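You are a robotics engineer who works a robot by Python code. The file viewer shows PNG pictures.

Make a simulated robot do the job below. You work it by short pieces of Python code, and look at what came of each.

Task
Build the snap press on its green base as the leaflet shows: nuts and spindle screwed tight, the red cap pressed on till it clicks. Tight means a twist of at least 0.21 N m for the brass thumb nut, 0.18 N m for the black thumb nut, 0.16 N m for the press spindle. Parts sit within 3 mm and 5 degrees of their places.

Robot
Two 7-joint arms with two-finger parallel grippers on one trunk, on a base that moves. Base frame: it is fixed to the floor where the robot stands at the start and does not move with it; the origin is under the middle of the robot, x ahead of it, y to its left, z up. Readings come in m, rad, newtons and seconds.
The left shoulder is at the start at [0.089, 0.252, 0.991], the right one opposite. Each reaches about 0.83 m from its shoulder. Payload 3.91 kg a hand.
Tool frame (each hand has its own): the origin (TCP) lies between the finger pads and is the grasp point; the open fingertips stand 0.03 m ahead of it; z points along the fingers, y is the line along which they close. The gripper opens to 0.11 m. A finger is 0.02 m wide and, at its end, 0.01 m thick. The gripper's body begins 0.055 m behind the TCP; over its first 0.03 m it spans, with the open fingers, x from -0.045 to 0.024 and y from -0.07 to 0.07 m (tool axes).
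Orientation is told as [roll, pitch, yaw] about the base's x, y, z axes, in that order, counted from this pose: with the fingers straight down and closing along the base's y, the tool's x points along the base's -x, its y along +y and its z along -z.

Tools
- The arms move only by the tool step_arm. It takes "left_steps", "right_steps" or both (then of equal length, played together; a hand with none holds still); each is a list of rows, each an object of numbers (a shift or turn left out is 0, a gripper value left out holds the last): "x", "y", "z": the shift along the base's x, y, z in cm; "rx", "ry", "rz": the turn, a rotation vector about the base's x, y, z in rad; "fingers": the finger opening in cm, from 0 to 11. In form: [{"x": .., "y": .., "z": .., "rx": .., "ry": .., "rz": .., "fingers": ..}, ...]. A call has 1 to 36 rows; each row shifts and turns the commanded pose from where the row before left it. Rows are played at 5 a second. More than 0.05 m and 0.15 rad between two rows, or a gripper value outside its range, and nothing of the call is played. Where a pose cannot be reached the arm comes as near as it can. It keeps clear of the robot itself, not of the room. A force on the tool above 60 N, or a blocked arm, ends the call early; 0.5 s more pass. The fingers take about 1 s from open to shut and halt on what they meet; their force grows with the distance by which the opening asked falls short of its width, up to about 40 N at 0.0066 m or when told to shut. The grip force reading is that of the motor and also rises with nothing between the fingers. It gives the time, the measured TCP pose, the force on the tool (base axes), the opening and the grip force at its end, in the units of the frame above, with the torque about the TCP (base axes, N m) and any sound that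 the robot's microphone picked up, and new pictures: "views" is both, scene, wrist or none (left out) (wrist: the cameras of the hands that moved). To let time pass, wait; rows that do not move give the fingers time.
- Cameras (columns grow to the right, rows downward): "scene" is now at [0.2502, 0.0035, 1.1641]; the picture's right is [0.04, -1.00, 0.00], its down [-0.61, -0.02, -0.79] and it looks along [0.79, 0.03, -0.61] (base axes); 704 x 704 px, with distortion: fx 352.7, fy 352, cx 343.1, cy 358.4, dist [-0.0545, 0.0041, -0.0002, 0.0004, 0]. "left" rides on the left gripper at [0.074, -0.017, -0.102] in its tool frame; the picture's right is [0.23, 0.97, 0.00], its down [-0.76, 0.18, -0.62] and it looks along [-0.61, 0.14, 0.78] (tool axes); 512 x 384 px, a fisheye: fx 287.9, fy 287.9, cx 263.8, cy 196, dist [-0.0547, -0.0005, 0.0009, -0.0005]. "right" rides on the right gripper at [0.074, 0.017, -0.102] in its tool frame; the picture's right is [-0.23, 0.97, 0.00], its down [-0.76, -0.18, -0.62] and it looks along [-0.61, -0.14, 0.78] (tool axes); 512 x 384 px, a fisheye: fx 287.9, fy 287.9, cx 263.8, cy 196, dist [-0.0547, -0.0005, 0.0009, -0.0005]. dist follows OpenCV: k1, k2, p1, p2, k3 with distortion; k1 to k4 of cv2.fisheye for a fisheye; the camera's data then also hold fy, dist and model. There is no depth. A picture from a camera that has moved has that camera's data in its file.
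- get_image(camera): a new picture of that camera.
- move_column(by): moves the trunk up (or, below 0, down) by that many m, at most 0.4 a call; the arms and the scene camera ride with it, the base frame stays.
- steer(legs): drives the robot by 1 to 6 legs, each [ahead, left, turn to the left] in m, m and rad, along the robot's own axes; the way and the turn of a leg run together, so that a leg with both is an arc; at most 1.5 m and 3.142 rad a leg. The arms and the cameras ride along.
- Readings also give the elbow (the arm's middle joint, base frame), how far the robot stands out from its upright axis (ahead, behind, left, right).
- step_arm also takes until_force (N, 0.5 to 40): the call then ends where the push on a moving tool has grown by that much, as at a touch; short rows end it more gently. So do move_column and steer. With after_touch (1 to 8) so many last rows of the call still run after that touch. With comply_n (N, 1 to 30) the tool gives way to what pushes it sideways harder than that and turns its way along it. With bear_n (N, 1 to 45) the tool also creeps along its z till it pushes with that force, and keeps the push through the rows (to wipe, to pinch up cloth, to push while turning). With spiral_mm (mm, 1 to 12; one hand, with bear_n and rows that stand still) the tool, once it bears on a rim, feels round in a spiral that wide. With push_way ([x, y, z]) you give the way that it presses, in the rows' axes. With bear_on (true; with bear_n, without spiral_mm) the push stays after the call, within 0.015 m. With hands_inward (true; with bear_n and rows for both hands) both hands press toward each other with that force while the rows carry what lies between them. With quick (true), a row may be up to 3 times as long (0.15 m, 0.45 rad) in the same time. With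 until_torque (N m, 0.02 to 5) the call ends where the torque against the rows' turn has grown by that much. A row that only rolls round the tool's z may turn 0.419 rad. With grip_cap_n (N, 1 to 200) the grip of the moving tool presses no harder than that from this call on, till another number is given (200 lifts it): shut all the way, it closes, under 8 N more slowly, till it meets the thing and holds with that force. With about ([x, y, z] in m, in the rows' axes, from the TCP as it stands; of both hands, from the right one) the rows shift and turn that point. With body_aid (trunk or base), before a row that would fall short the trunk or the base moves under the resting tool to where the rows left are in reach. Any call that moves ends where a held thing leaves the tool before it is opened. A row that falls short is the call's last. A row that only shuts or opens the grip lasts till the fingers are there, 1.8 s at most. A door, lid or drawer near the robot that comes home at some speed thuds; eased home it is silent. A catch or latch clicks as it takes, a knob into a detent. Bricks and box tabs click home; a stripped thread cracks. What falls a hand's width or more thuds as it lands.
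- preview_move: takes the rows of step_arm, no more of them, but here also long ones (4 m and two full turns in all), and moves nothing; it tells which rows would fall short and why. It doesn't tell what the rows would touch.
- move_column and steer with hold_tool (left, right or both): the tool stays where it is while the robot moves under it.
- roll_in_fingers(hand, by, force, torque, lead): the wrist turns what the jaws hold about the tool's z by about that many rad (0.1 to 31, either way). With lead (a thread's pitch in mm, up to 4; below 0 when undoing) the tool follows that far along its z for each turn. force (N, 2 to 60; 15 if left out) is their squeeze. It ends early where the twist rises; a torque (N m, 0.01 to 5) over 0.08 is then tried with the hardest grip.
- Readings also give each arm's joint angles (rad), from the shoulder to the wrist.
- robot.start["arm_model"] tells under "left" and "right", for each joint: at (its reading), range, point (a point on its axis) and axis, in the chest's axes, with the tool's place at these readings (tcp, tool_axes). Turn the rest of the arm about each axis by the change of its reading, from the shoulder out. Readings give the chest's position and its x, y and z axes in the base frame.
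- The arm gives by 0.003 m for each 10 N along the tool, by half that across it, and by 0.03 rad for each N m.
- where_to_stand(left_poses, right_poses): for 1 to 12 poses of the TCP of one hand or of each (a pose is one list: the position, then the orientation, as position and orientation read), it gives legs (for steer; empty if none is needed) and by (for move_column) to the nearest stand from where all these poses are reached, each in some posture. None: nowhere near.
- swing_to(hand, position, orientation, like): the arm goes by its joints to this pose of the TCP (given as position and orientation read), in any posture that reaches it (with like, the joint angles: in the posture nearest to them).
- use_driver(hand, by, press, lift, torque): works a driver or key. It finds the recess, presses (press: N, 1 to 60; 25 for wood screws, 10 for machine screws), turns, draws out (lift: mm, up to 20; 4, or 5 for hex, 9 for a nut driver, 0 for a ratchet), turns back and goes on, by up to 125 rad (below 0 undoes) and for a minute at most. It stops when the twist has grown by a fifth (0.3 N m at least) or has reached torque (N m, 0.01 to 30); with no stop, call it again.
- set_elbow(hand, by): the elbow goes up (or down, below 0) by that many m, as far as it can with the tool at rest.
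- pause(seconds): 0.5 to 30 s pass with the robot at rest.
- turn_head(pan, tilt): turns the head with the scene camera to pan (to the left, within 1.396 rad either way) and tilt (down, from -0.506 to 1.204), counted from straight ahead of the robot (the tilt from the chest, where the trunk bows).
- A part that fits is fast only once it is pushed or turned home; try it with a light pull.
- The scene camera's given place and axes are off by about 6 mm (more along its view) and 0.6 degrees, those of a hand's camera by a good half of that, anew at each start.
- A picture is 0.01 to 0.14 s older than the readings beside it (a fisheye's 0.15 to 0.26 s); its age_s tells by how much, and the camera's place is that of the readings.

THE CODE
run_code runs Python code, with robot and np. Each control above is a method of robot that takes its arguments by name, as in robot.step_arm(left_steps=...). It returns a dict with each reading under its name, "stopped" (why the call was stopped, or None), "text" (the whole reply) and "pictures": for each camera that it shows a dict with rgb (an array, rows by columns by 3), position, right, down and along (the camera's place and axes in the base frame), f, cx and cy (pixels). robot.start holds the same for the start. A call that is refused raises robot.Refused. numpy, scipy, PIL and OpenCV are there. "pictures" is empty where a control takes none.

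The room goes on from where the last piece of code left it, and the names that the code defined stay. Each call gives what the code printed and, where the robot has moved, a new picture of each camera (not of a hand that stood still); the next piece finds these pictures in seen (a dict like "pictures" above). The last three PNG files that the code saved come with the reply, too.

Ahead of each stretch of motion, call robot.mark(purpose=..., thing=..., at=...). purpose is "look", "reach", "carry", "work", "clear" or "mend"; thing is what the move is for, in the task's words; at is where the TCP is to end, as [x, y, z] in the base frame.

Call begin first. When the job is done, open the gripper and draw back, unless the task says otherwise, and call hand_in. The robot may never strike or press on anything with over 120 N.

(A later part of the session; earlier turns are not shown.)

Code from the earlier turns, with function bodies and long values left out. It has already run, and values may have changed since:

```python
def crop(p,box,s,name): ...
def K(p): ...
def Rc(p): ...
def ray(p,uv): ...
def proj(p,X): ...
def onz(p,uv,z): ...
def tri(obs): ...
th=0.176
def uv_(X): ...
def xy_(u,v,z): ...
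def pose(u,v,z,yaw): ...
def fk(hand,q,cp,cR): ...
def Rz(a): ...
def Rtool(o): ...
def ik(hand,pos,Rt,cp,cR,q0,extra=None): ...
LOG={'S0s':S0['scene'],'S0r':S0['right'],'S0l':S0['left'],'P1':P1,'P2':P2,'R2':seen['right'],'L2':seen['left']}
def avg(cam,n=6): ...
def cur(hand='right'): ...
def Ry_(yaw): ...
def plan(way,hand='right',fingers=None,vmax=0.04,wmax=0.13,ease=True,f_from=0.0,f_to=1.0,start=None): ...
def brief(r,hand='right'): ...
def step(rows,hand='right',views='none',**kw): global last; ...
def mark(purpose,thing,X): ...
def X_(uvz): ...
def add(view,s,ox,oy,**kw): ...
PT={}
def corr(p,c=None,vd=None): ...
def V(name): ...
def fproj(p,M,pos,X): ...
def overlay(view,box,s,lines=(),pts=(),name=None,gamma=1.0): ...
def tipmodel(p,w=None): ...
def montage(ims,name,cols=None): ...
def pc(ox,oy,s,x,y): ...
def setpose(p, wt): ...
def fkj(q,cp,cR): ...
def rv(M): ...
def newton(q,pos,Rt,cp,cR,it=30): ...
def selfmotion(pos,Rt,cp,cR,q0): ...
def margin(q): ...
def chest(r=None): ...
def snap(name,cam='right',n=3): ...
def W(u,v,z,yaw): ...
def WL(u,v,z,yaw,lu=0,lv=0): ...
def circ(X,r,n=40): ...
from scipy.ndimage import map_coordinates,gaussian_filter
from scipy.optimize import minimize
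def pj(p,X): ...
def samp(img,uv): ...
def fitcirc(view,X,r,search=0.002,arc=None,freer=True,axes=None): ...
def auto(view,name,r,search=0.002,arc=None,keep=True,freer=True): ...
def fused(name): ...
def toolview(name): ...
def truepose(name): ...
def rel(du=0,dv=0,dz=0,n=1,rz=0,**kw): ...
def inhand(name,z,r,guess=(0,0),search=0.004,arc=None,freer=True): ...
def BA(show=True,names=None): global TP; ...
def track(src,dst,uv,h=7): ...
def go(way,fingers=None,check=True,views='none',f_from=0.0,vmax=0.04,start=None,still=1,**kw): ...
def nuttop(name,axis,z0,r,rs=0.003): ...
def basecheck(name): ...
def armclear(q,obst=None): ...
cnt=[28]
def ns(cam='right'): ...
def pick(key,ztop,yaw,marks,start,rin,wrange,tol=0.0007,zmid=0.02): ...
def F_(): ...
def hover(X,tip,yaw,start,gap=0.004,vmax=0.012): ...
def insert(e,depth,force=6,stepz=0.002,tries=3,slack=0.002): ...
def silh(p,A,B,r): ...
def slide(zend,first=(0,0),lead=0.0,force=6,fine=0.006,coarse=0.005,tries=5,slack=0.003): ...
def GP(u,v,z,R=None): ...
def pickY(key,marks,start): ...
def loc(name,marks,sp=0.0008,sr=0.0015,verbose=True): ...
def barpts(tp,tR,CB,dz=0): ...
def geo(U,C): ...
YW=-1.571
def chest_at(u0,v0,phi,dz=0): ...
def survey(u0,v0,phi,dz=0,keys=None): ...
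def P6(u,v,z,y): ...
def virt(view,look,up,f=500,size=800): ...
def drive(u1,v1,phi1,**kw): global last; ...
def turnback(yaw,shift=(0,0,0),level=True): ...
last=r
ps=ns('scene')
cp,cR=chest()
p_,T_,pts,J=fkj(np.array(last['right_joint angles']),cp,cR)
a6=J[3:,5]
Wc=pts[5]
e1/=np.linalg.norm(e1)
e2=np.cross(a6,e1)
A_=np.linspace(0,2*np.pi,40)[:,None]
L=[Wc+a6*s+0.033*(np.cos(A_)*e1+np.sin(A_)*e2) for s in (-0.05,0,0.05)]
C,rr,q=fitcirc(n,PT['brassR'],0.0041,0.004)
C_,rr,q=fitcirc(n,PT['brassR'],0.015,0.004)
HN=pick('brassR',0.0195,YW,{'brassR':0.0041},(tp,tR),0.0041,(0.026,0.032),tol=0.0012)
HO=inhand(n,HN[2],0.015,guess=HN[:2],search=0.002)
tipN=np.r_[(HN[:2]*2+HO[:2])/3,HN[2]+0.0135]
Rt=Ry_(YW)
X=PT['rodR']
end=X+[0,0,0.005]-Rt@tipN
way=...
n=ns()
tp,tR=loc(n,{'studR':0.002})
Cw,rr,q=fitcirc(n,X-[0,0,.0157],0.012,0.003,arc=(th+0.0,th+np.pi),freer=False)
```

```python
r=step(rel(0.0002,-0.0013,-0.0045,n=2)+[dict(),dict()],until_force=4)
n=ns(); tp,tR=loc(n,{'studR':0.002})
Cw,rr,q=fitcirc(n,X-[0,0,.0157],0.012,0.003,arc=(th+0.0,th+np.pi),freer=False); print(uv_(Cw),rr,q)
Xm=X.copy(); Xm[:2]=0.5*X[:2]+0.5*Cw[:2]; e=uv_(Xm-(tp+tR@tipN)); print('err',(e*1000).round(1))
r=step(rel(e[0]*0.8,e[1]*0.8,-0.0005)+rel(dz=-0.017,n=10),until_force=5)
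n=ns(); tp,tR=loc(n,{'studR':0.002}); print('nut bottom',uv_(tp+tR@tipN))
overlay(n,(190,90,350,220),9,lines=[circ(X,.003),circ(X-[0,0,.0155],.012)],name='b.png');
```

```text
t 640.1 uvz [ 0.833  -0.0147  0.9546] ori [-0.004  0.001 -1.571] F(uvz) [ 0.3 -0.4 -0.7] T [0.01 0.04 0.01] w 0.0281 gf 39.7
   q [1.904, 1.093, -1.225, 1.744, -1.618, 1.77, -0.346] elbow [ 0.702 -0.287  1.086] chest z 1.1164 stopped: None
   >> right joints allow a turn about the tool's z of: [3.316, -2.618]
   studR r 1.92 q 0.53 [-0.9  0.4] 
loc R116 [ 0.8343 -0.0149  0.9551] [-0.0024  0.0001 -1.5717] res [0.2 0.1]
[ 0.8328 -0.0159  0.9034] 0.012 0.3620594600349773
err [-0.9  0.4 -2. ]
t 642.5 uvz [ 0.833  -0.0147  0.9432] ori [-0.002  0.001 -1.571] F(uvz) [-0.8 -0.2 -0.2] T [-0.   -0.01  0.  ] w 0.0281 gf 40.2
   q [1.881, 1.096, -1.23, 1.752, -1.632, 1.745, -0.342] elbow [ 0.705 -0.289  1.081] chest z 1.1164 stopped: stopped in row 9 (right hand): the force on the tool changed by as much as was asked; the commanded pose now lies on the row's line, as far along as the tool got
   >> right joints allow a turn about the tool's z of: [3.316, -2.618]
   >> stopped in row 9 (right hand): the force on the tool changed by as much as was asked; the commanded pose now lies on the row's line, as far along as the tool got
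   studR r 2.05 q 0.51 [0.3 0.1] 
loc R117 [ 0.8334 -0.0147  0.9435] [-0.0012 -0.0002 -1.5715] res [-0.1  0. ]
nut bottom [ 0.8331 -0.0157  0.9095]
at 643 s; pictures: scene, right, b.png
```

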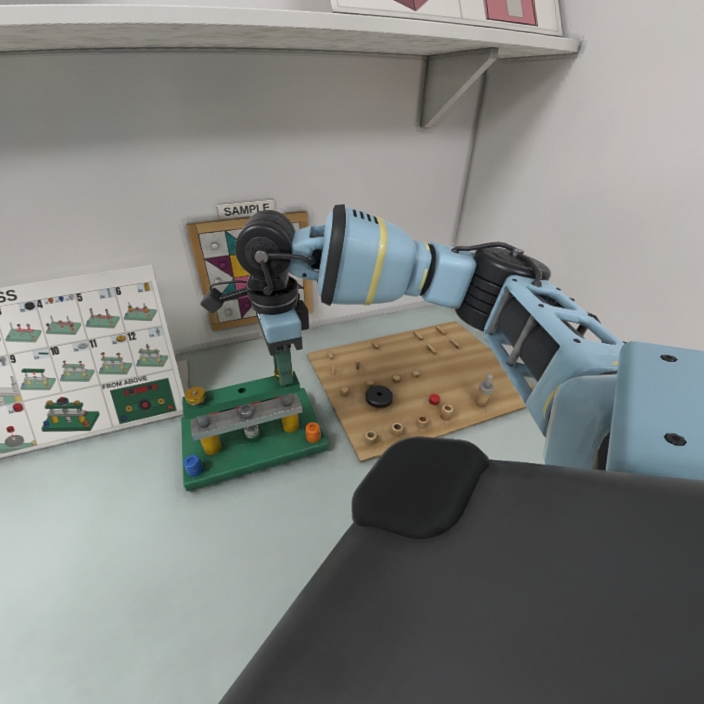

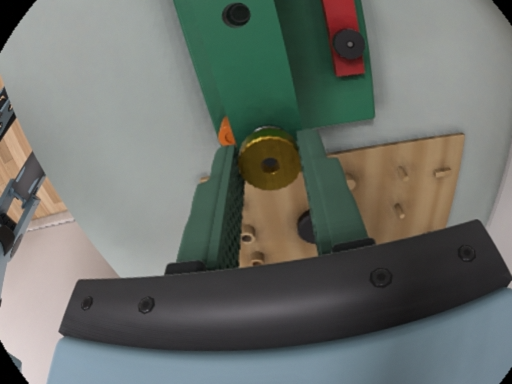

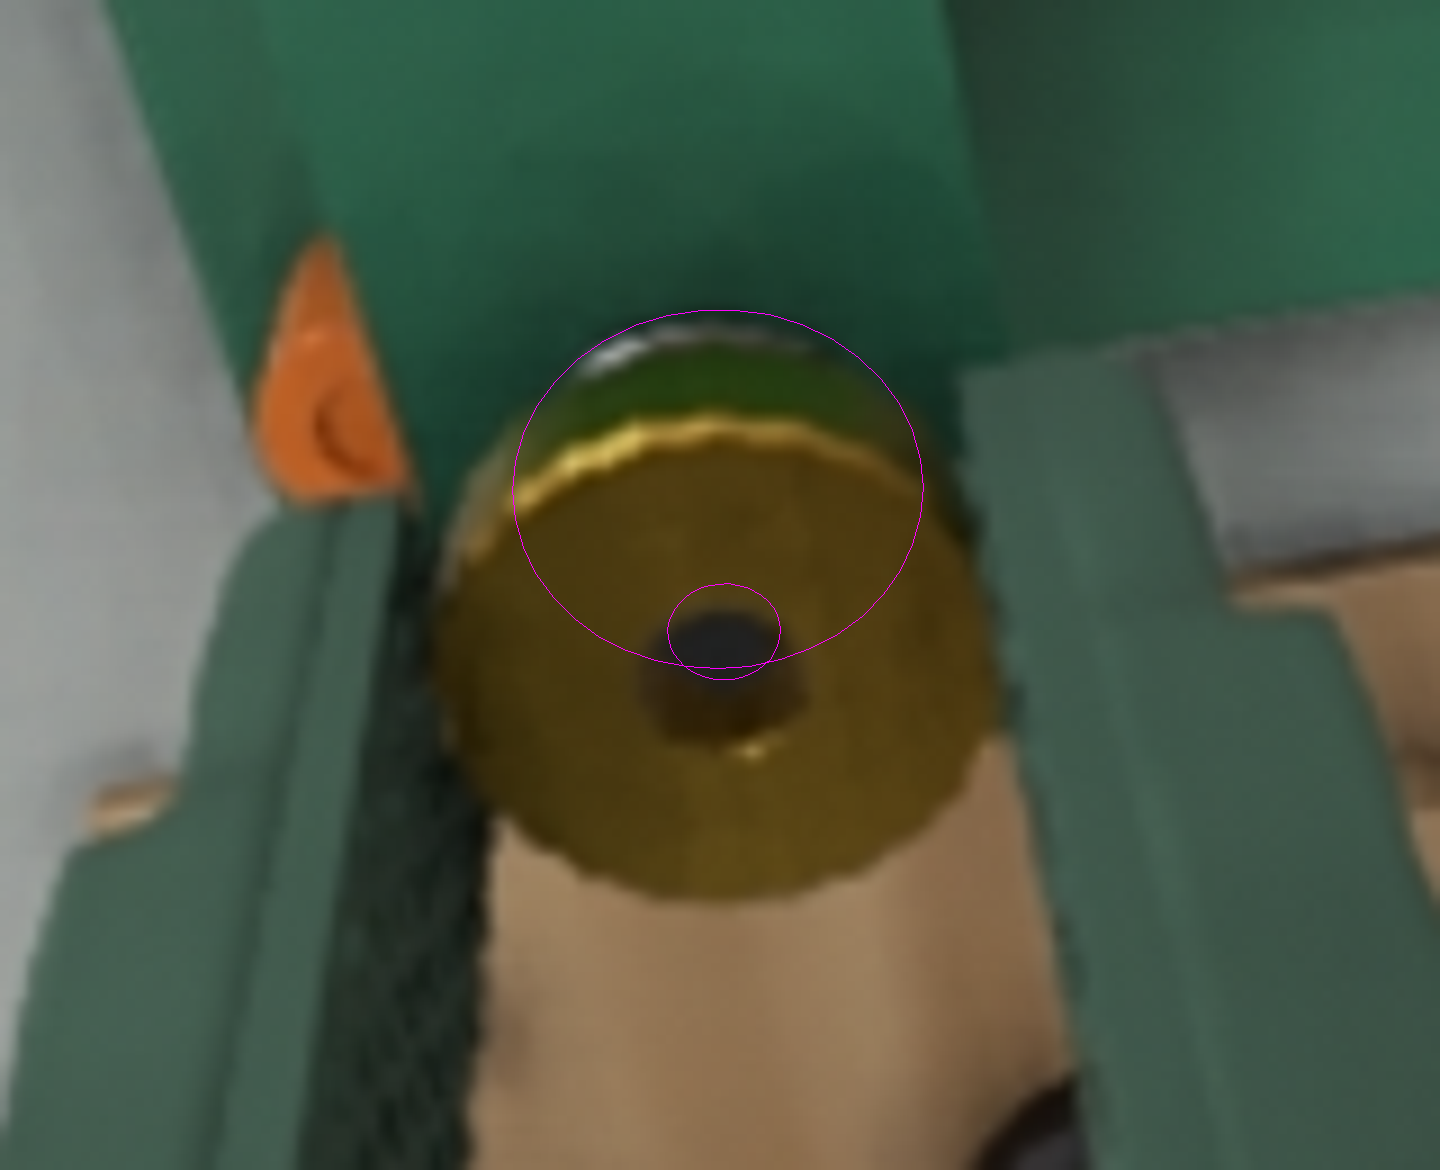

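```python
mark('work','brass thumb nut',[X[0],X[1],0.937])
step([dict(fingers=3.6)]+rel(-0.0002,-0.0009,-0.0008)+[dict()])
n=ns(); tp,tR=loc(n,{'studR':0.002}); H=inhand(n,tp[2]-0.9228,0.015,search=0.003)
r=robot.roll_in_fingers(hand='right',by=31,force=15,torque=0.31,lead=1.25); last=r; brief(r)
print(armclear(last['right_joint angles']))
n=ns(); tp,tR=truepose(n); zt=nuttop(n,X,0.919,0.015)
```

```text
t 643.5 uvz [ 0.8339 -0.0168  0.9426] ori [-0.002  0.001 -1.571] F(uvz) [0.5 0.  0. ] T [-0.04 -0.02  0.  ] w 0.0363 gf 0.0
   q [1.878, 1.101, -1.229, 1.752, -1.632, 1.744, -0.347] elbow [ 0.702 -0.29   1.084] chest z 1.1165 stopped: None
   >> right joints allow a turn about the tool's z of: [3.316, -2.618]
   studR r 1.95 q 0.52 [ 0.5 -0.5] 
loc R118 [ 0.8342 -0.016   0.942 ] [-0.0013  0.0013 -1.5709] res [-0.1 -0.1]
in hand [ 0.69 -0.57 19.25] r 14.88 q 0.43
t 705.3 uvz [ 0.8336 -0.0151  0.9388] ori [-0.016 -0.003  1.734] F(uvz) [-0.9  0.4 -1. ] T [ 0.01 -0.02  0.02] w 0.0442 gf 0.0
   q [1.459, 0.948, -0.637, 1.77, -1.876, 2.004, 2.585] elbow [ 0.699 -0.265  1.004] chest z 1.1165 stopped: None
   >> fingers rolled: 18.675
   >> strokes: 7
({'rodR': np.float64(0.128), 'rodL': np.float64(0.199), 'tube1': np.float64(0.216), 'yel1': np.float64(0.176), 'spT': np.float64(0.155)}, np.float64(0.255))
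top z 0.9207 side miss 0.3 mm r 14.44 q 0.51
at 705 s; pictures: scene, right
```

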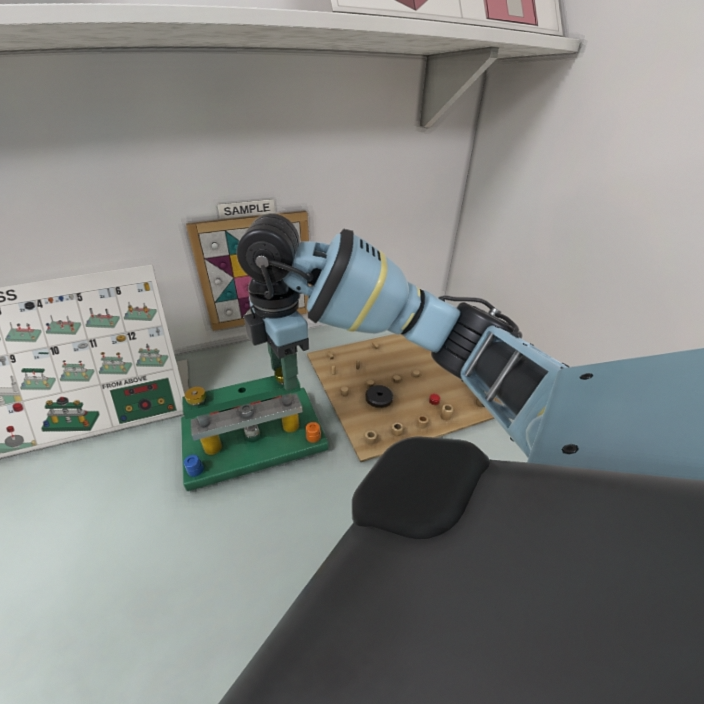

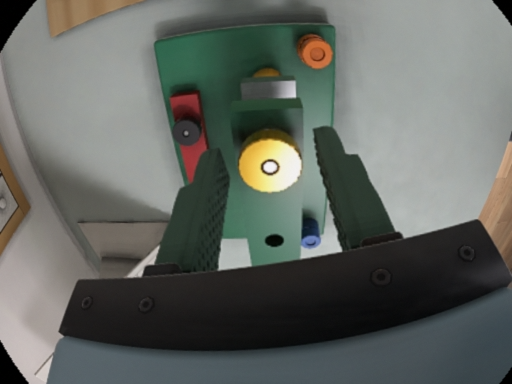

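```python
turnback(YW)
n=ns(); tp,tR=loc(n,{'studR':0.002}); H=inhand(n,tp[2]-0.919,0.003,search=0.003)
assert np.abs(H[:2]).max()<0.002
r=robot.roll_in_fingers(hand='right',by=25,force=15,torque=0.31,lead=1.25); last=r; brief(r)
print(armclear(last['right_joint angles']))
n=ns(); tp,tR=truepose(n); zt=nuttop(n,X,0.918,0.015)
overlay(n,(190,90,350,220),9,lines=[circ(X,.003)],name='b.png');
```

```text
t 707.4 uvz [ 0.8334 -0.0151  0.9389] ori [-0.012 -0.004 -1.568] F(uvz) [ 0.6 -0.1  0.2] T [-0.01 -0.01  0.01] w 0.0442 gf 0.1
   q [1.71, 1.058, -1.012, 1.747, -1.702, 1.834, -0.358] elbow [ 0.703 -0.283  1.054] chest z 1.117 stopped: None
   >> right joints allow a turn about the tool's z of: [3.316, -2.618]
   studR r 1.97 q 0.52 [0.3 1. ] 
loc R120 [ 0.8331 -0.016   0.9385] [-0.0118 -0.0045 -1.5685] res [-0.   0.2]
in hand [-0.27  0.59 19.48] r 3.04 q 0.43
t 746.6 uvz [ 0.8341 -0.0161  0.9362] ori [ 0.005 -0.021  2.875] F(uvz) [0.7 0.2 0. ] T [ 0.01  0.03 -0.01] w 0.0453 gf 0.0
   q [1.553, 0.991, -0.784, 1.737, -1.787, 1.941, 1.454] elbow [ 0.7   -0.272  1.025] chest z 1.117 stopped: the twist at the wrist rose to the torque asked for
   >> fingers rolled: 7.976
   >> strokes: 5
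   >> stopped: the twist at the wrist rose to the torque asked for
({'rodR': np.float64(0.132), 'rodL': np.float64(0.197), 'tube1': np.float64(0.218), 'yel1': np.float64(0.189), 'spT': np.float64(0.164)}, np.float64(0.248))
top z 0.9178 side miss 0.3 mm r 14.80 q 0.41
at 747 s; pictures: scene, right, b.png
```

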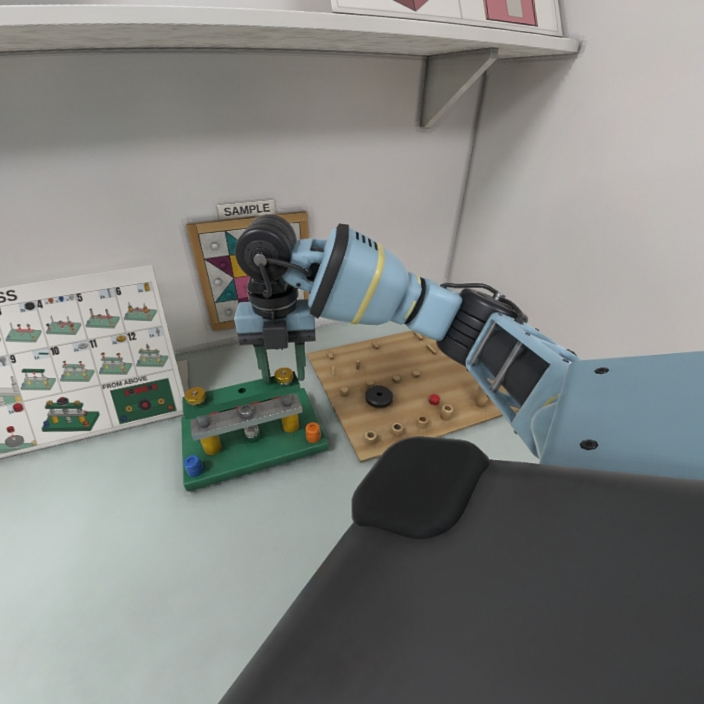

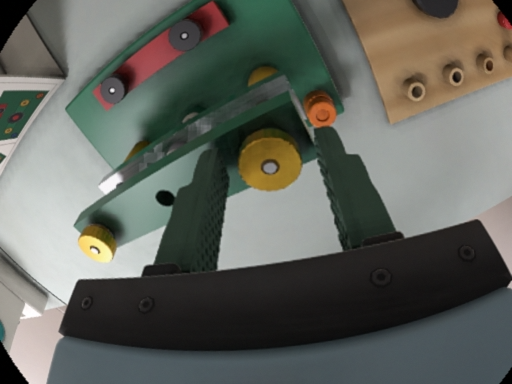

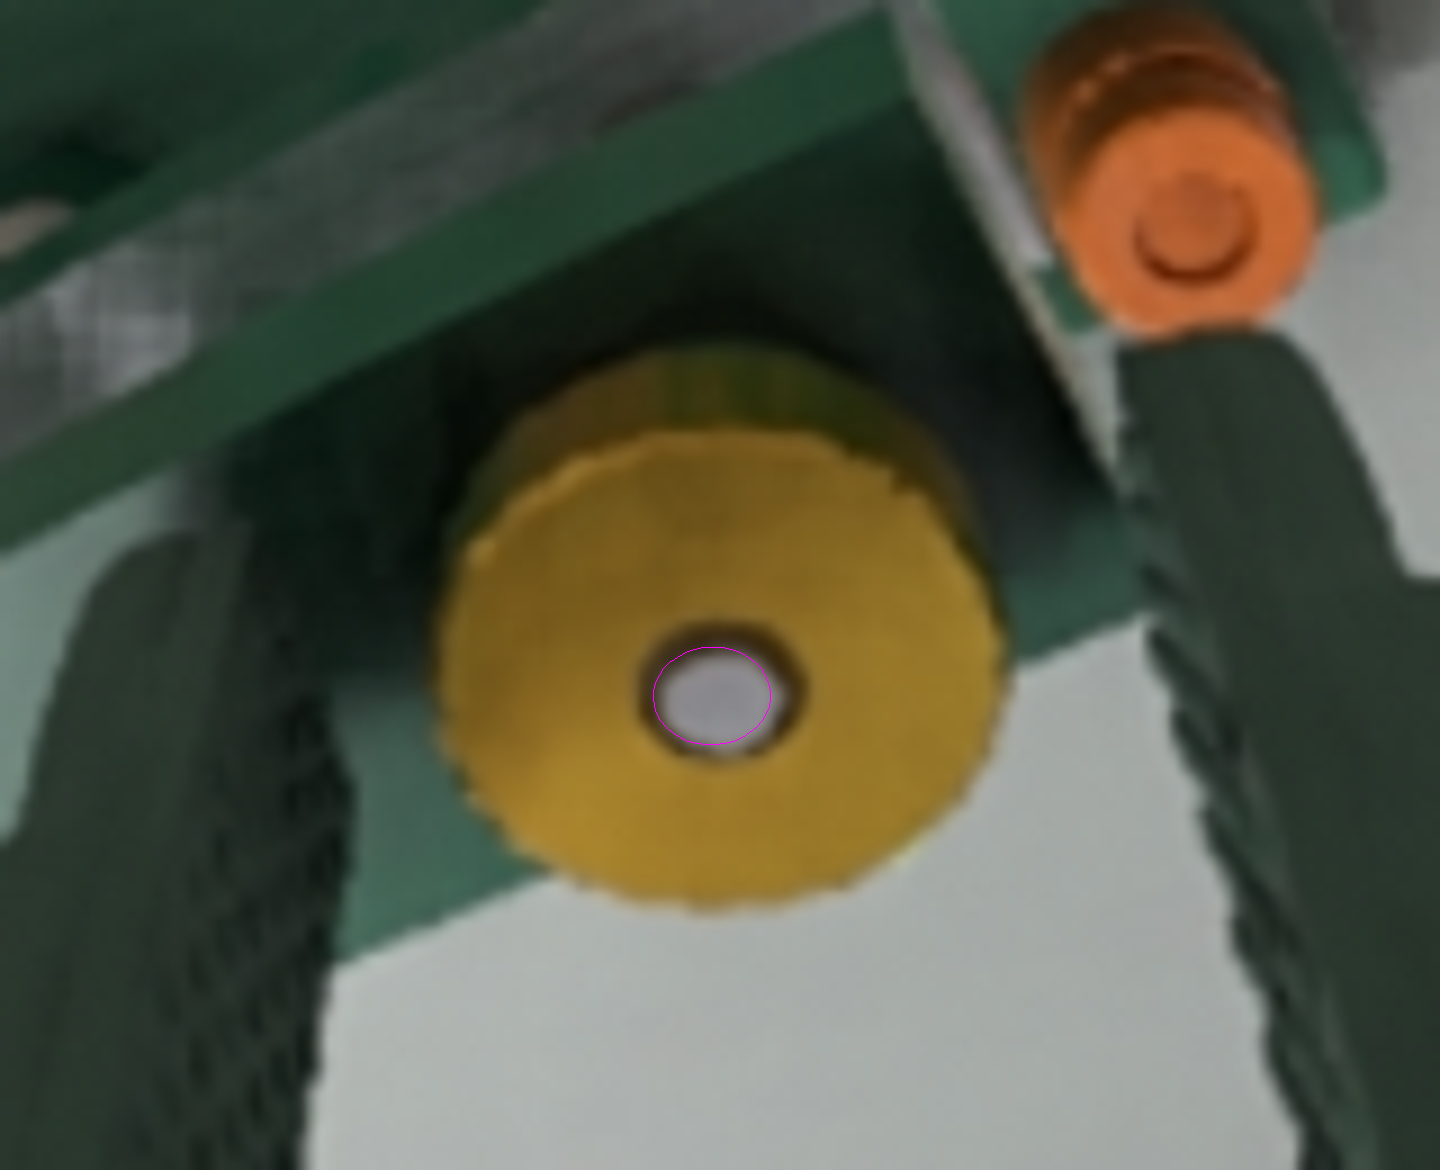

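```python
ims=[]
S0=PT['spT']
for k in ('R81','R80','R92','P93','R102'):
    if k not in LOG: print('no',k); continue
    p=V(k); c=proj(p,np.array([S0-[0,0,0.04]]))[0]; w=75 if k[0]=='R' else 36
    box=(int(c[0]-w),int(c[1]-w),int(c[0]+w),int(c[1]+w))
    ims.append(overlay(k,box,600/(2*w),lines=[circ(S0-[0,0,d],r_) for d,r_ in ((0,.004),(0.03,.0135),(0.045,.0135),(0.0775,.01))]))
montage(ims,'a.png',3)
ps=ns('scene'); print([k for k in LOG if k[0]=='P'])
p=LOG['P78']; crop(dict(rgb=p['rgb'].astype(np.uint8)),(20,245,270,425),7,'b.png');
```

```text
['P1', 'P2', 'P3', 'P4', 'P5', 'P6', 'P9', 'P11', 'P14', 'P15', 'P20', 'P26', 'P27', 'P32', 'P38', 'P49', 'P54', 'P59', 'P64', 'P69', 'P72', 'P78', 'P93', 'P111', 'P122']
at 747 s; pictures: a.png, b.png
```

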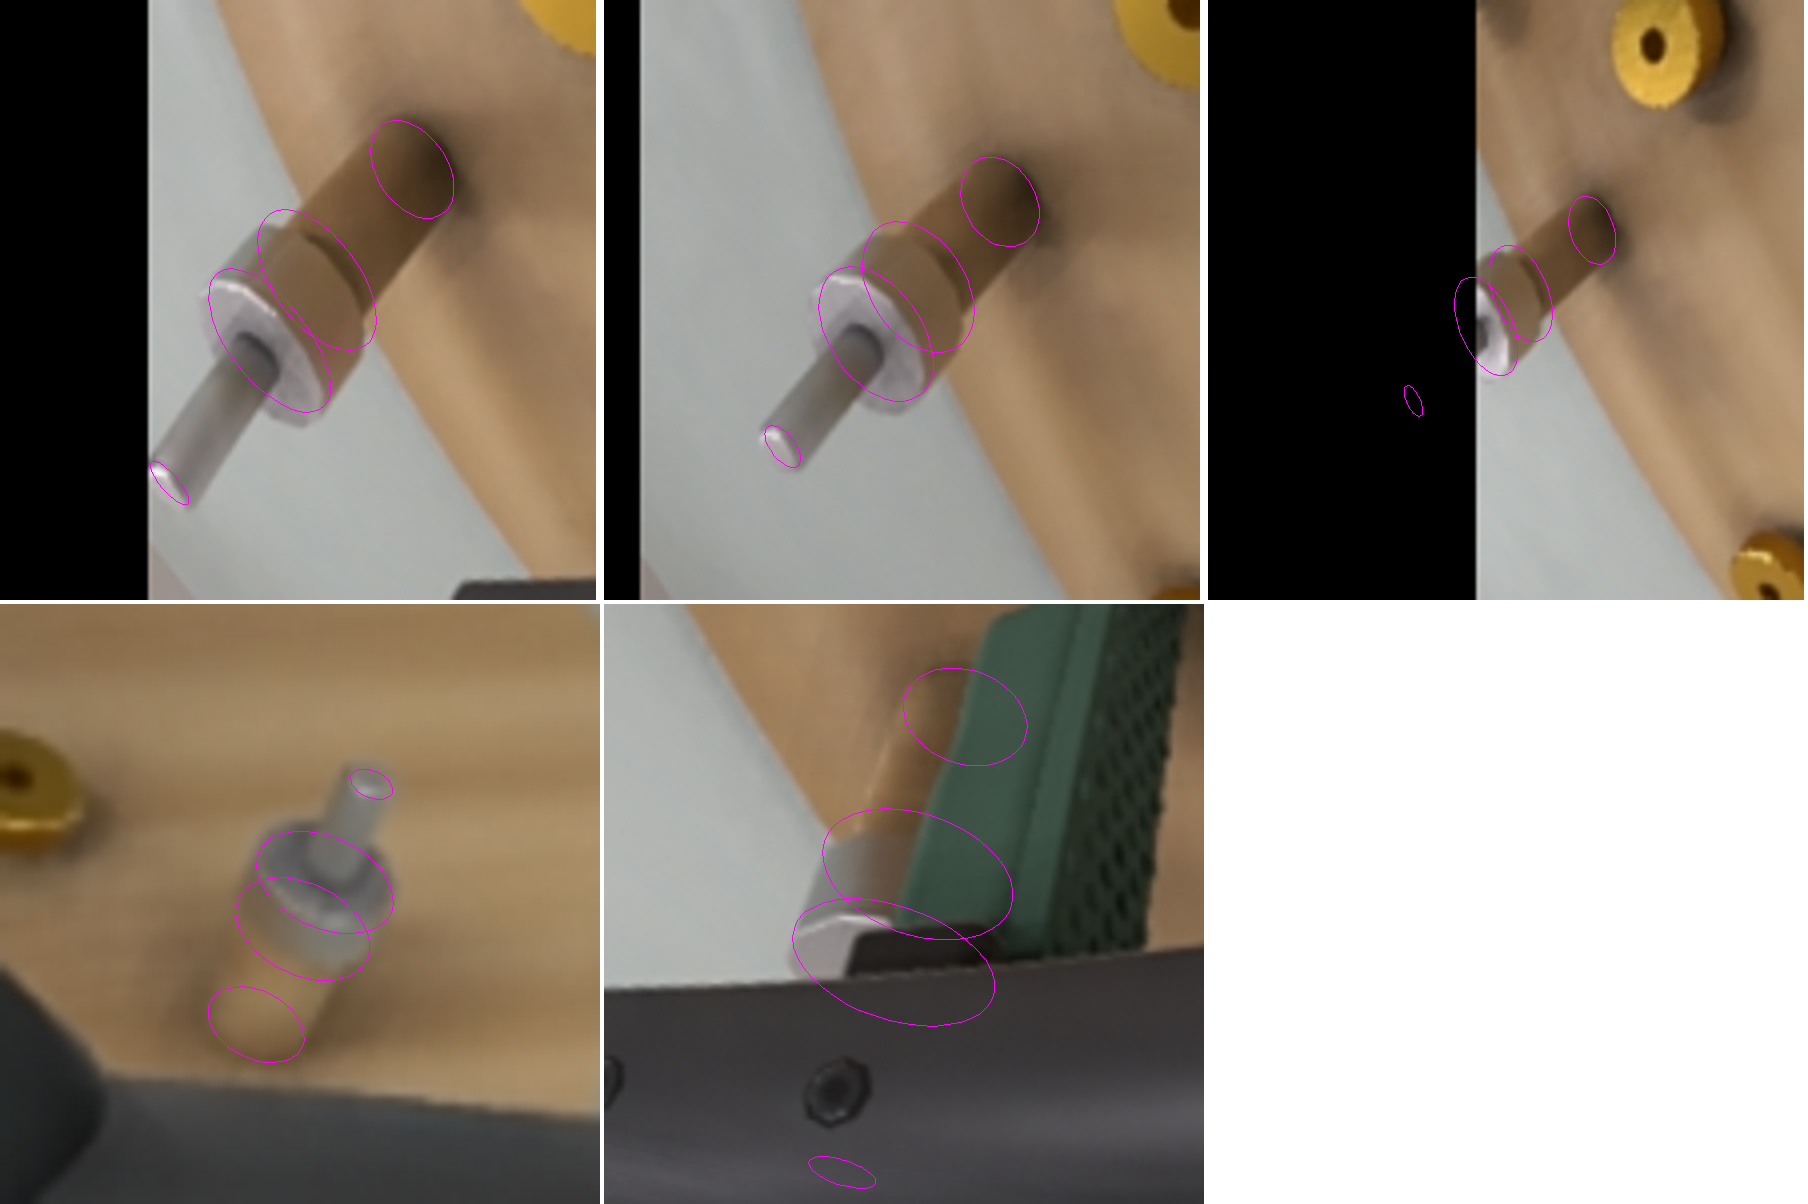

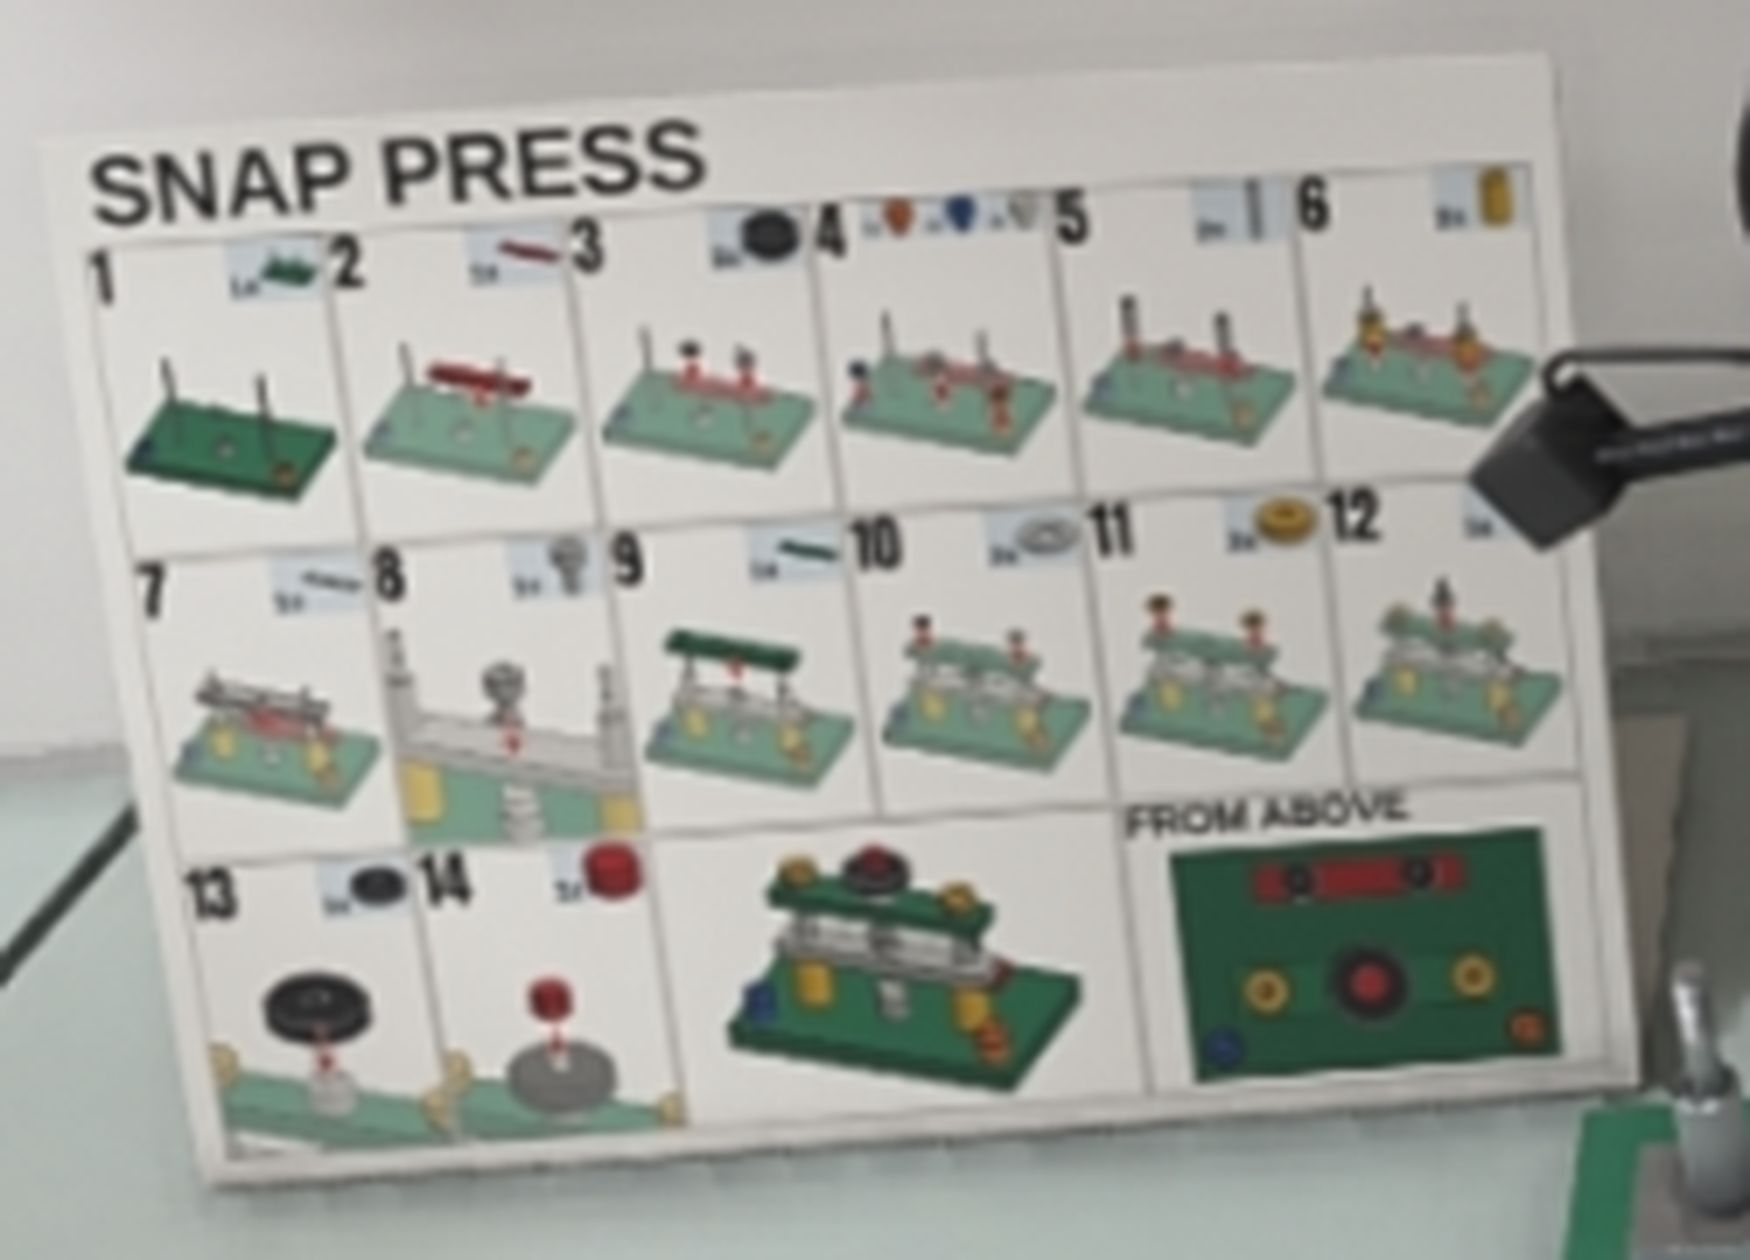

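```python
def hexpts(C,af,ang,n=8,m=0.15):
    """points on the six sides and outward normals; ang = table-frame direction of one flat's normal"""
    P=[];N=[]
    for k in range(6):
        a=ang+th+k*np.pi/3; nn=np.array([np.cos(a),np.sin(a),0]); t=np.array([-nn[1],nn[0],0])
        for s in np.linspace(-1+m,1-m,n): P.append(C+nn*af/2+t*s*af/2/np.sqrt(3)); N.append(nn)
    return np.array(P),np.array(N)
def hexline(C,af,ang): return np.array([C+af/np.sqrt(3)*np.array([np.cos(ang+th+np.pi/6+k*np.pi/3),np.sin(ang+th+np.pi/6+k*np.pi/3),0]) for k in range(7)])
def fithex(view,C0,af0=0.024,search=0.003,angs=None):
    p=V(view) if isinstance(view,str) else view
    img=gaussian_filter(np.sqrt(p['rgb']/255.),(0.6,0.6,0)); h=np.linalg.norm(C0-p['position'])/p['f']*0.9; M=Rc(p); pos=np.array(p['position'])
    def sc(x):
        P,N=hexpts(C0+[x[0],x[1],0],af0+x[2],x[3]*100); s=samp(img,fproj(p,M,pos,np.r_[P+N*h,P-N*h])); k=len(P)
        return -np.sqrt(np.linalg.norm(s[:k]-s[k:],axis=1)+1e-3).mean()
    g=np.arange(-search,search+1e-9,0.0006); angs=np.arange(0,np.pi/3,0.09) if angs is None else angs
    best=min((sc(np.array([i,j,0,a/100])),i,j,0,a/100) for i in g for j in g for a in angs); x0=np.array(best[1:])
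    s=minimize(sc,x0,method='Nelder-Mead',options=dict(initial_simplex=np.r_[[x0],x0+np.eye(4)*0.0004],xatol=1e-5,fatol=1e-5))
    return C0+[s.x[0],s.x[1],0],af0+s.x[2],s.x[3]*100,-s.fun
ims=[]
for k in ('R80','R81'):
    C,af,ang,q=fithex(k,S0-[0,0,0.028]); print(k,uv_(C),af,ang,q)
    p=V(k); c=proj(p,np.array([C]))[0]; w=40
    ims.append(overlay(k,(int(c[0]-w),int(c[1]-w),int(c[0]+w),int(c[1]+w)),900/(2*w),lines=[hexline(C,af,ang),hexline(C-[0,0,.014],af,ang)]))
montage(ims,'a.png')
```

```text
R80 [ 0.7687 -0.4049  0.8172] 0.025552712041847496 0.6475556046311556 0.24194868256721191
R81 [ 0.7683 -0.4044  0.8172] 0.025402623200909306 1.0398421629539607 0.23247466262012242
at 747 s; pictures: a.png
```

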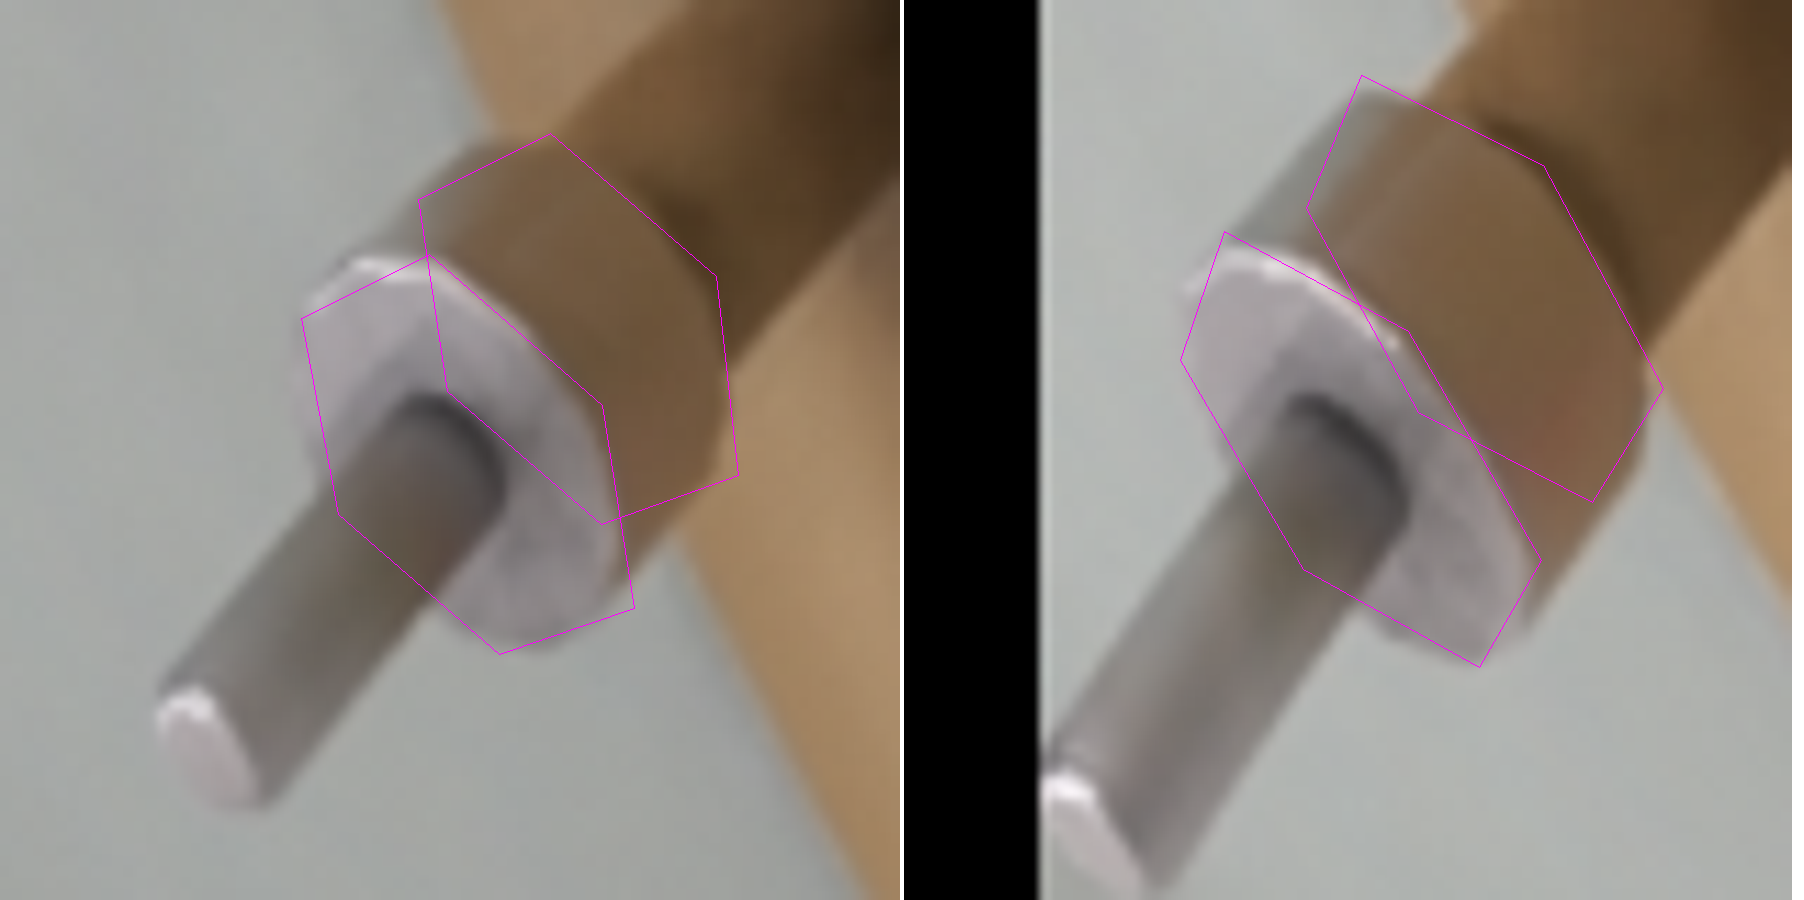

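```python
mark('reach','press spindle',xy_(0.7688,-0.4045,0.835))
y0=2.875-2*np.pi
go([W(0.834,-0.018,0.968,y0+0.1),W(0.815,-0.16,0.965,-2.5),W(0.778,-0.36,0.915,YW-0.1),W(0.7688,-0.4045,0.885,YW)],fingers=3.8,f_from=0.4,vmax=0.038,still=2)
print(armclear(last['right_joint angles']))
n=ns(); tp,tR=truepose(n)
overlay(n,(190,70,350,200),9,lines=[circ(S0,.004),circ(S0-[0,0,.028],.0135)],name='b.png');
```

```text
t 750.5 uvz [ 0.7701 -0.4045  0.887 ] ori [-0.004  0.003 -1.566] F(uvz) [-0.4 -0.5 -0.5] T [0. 0. 0.] w 0.0385 gf 0.0
   q [1.585, 2.039, -1.41, 1.777, -1.403, 1.25, -1.257] elbow [ 0.484 -0.469  1.171] chest z 1.1171 stopped: None
   >> right joints allow a turn about the tool's z of: [5.585, -1.745]
({'rodR': np.float64(0.372), 'rodL': np.float64(0.503), 'tube1': np.float64(0.329), 'yel1': np.float64(0.242), 'spT': np.float64(0.179)}, np.float64(0.051))
at 751 s; pictures: scene, right, b.png
```

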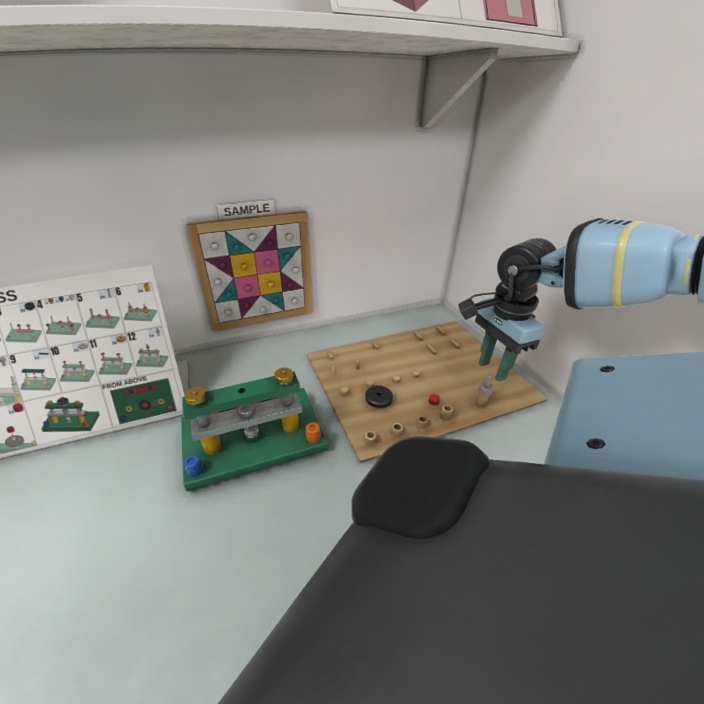

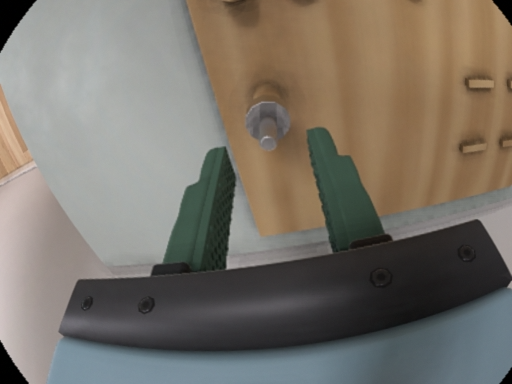

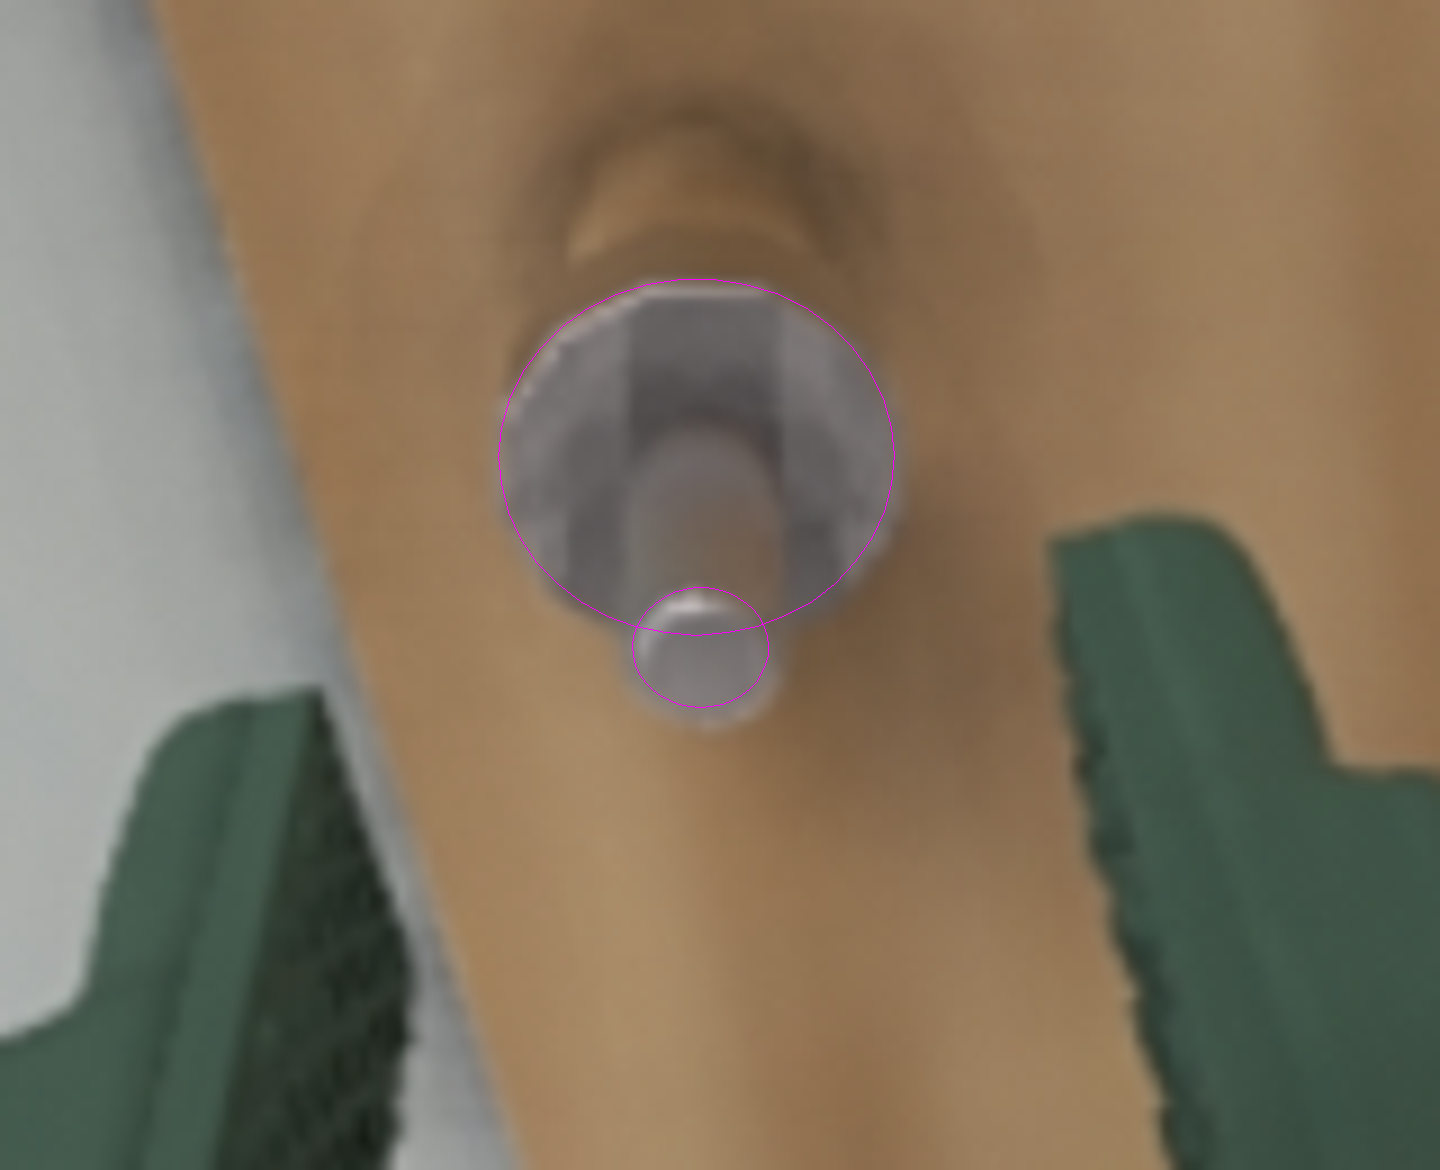

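```python
def tri(views,C0,r0,search=0.003,arcs={}):
    R_=[]
    for k in views:
        C,rr,q=fitcirc(k,C0,r0,search,arc=arcs.get(k)); o=np.array(V(k)['position']); d=C-o; d/=np.linalg.norm(d); R_.append((o,d)); print('  ',k,uv_(C),'r %.2f q %.2f'%(rr*1000,q))
    A=sum(np.eye(3)-np.outer(d,d) for o,d in R_); b=sum((np.eye(3)-np.outer(d,d))@o for o,d in R_); X=np.linalg.solve(A,b)
    print(' ->',uv_(X),[round(1000*np.linalg.norm(np.cross(X-o,d)),1) for o,d in R_]); return X
nS=n
COL=tri([nS,'R80','R81'],S0-[0,0,.028],0.0138); PIN=tri([nS,'R80'],S0,0.0042,0.002)
ims=[]
for k in (nS,'R80','R81','P93'):
    p=V(k); c=proj(p,np.array([COL]))[0]; w=55 if k[0]=='R' else 28
    ims.append(overlay(k,(int(c[0]-w),int(c[1]-w),int(c[0]+w),int(c[1]+w)),900/(2*w),lines=[circ(COL,.0138),circ(COL-[0,0,.014],.0138),circ(PIN,.0045),circ(COL,.005),circ([COL[0],COL[1],0.7675],.01)]))
montage(ims,'a.png',2)
```

```text
R123 [ 0.7695 -0.4044  0.8172] r 13.94 q 0.26
   R80 [ 0.7676 -0.4044  0.8172] r 14.03 q 0.25
   R81 [ 0.7682 -0.4046  0.8172] r 13.77 q 0.25
 -> [ 0.7695 -0.4039  0.8184] [np.float64(0.1), np.float64(0.4), np.float64(0.4)]
   R123 [ 0.7693 -0.4049  0.8452] r 4.56 q 0.28
   R80 [ 0.769  -0.4015  0.8452] r 1.26 q 0.33
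 -> [ 0.7694 -0.4028  0.8461] [np.float64(1.5), np.float64(1.5)]
at 751 s; pictures: a.png
```

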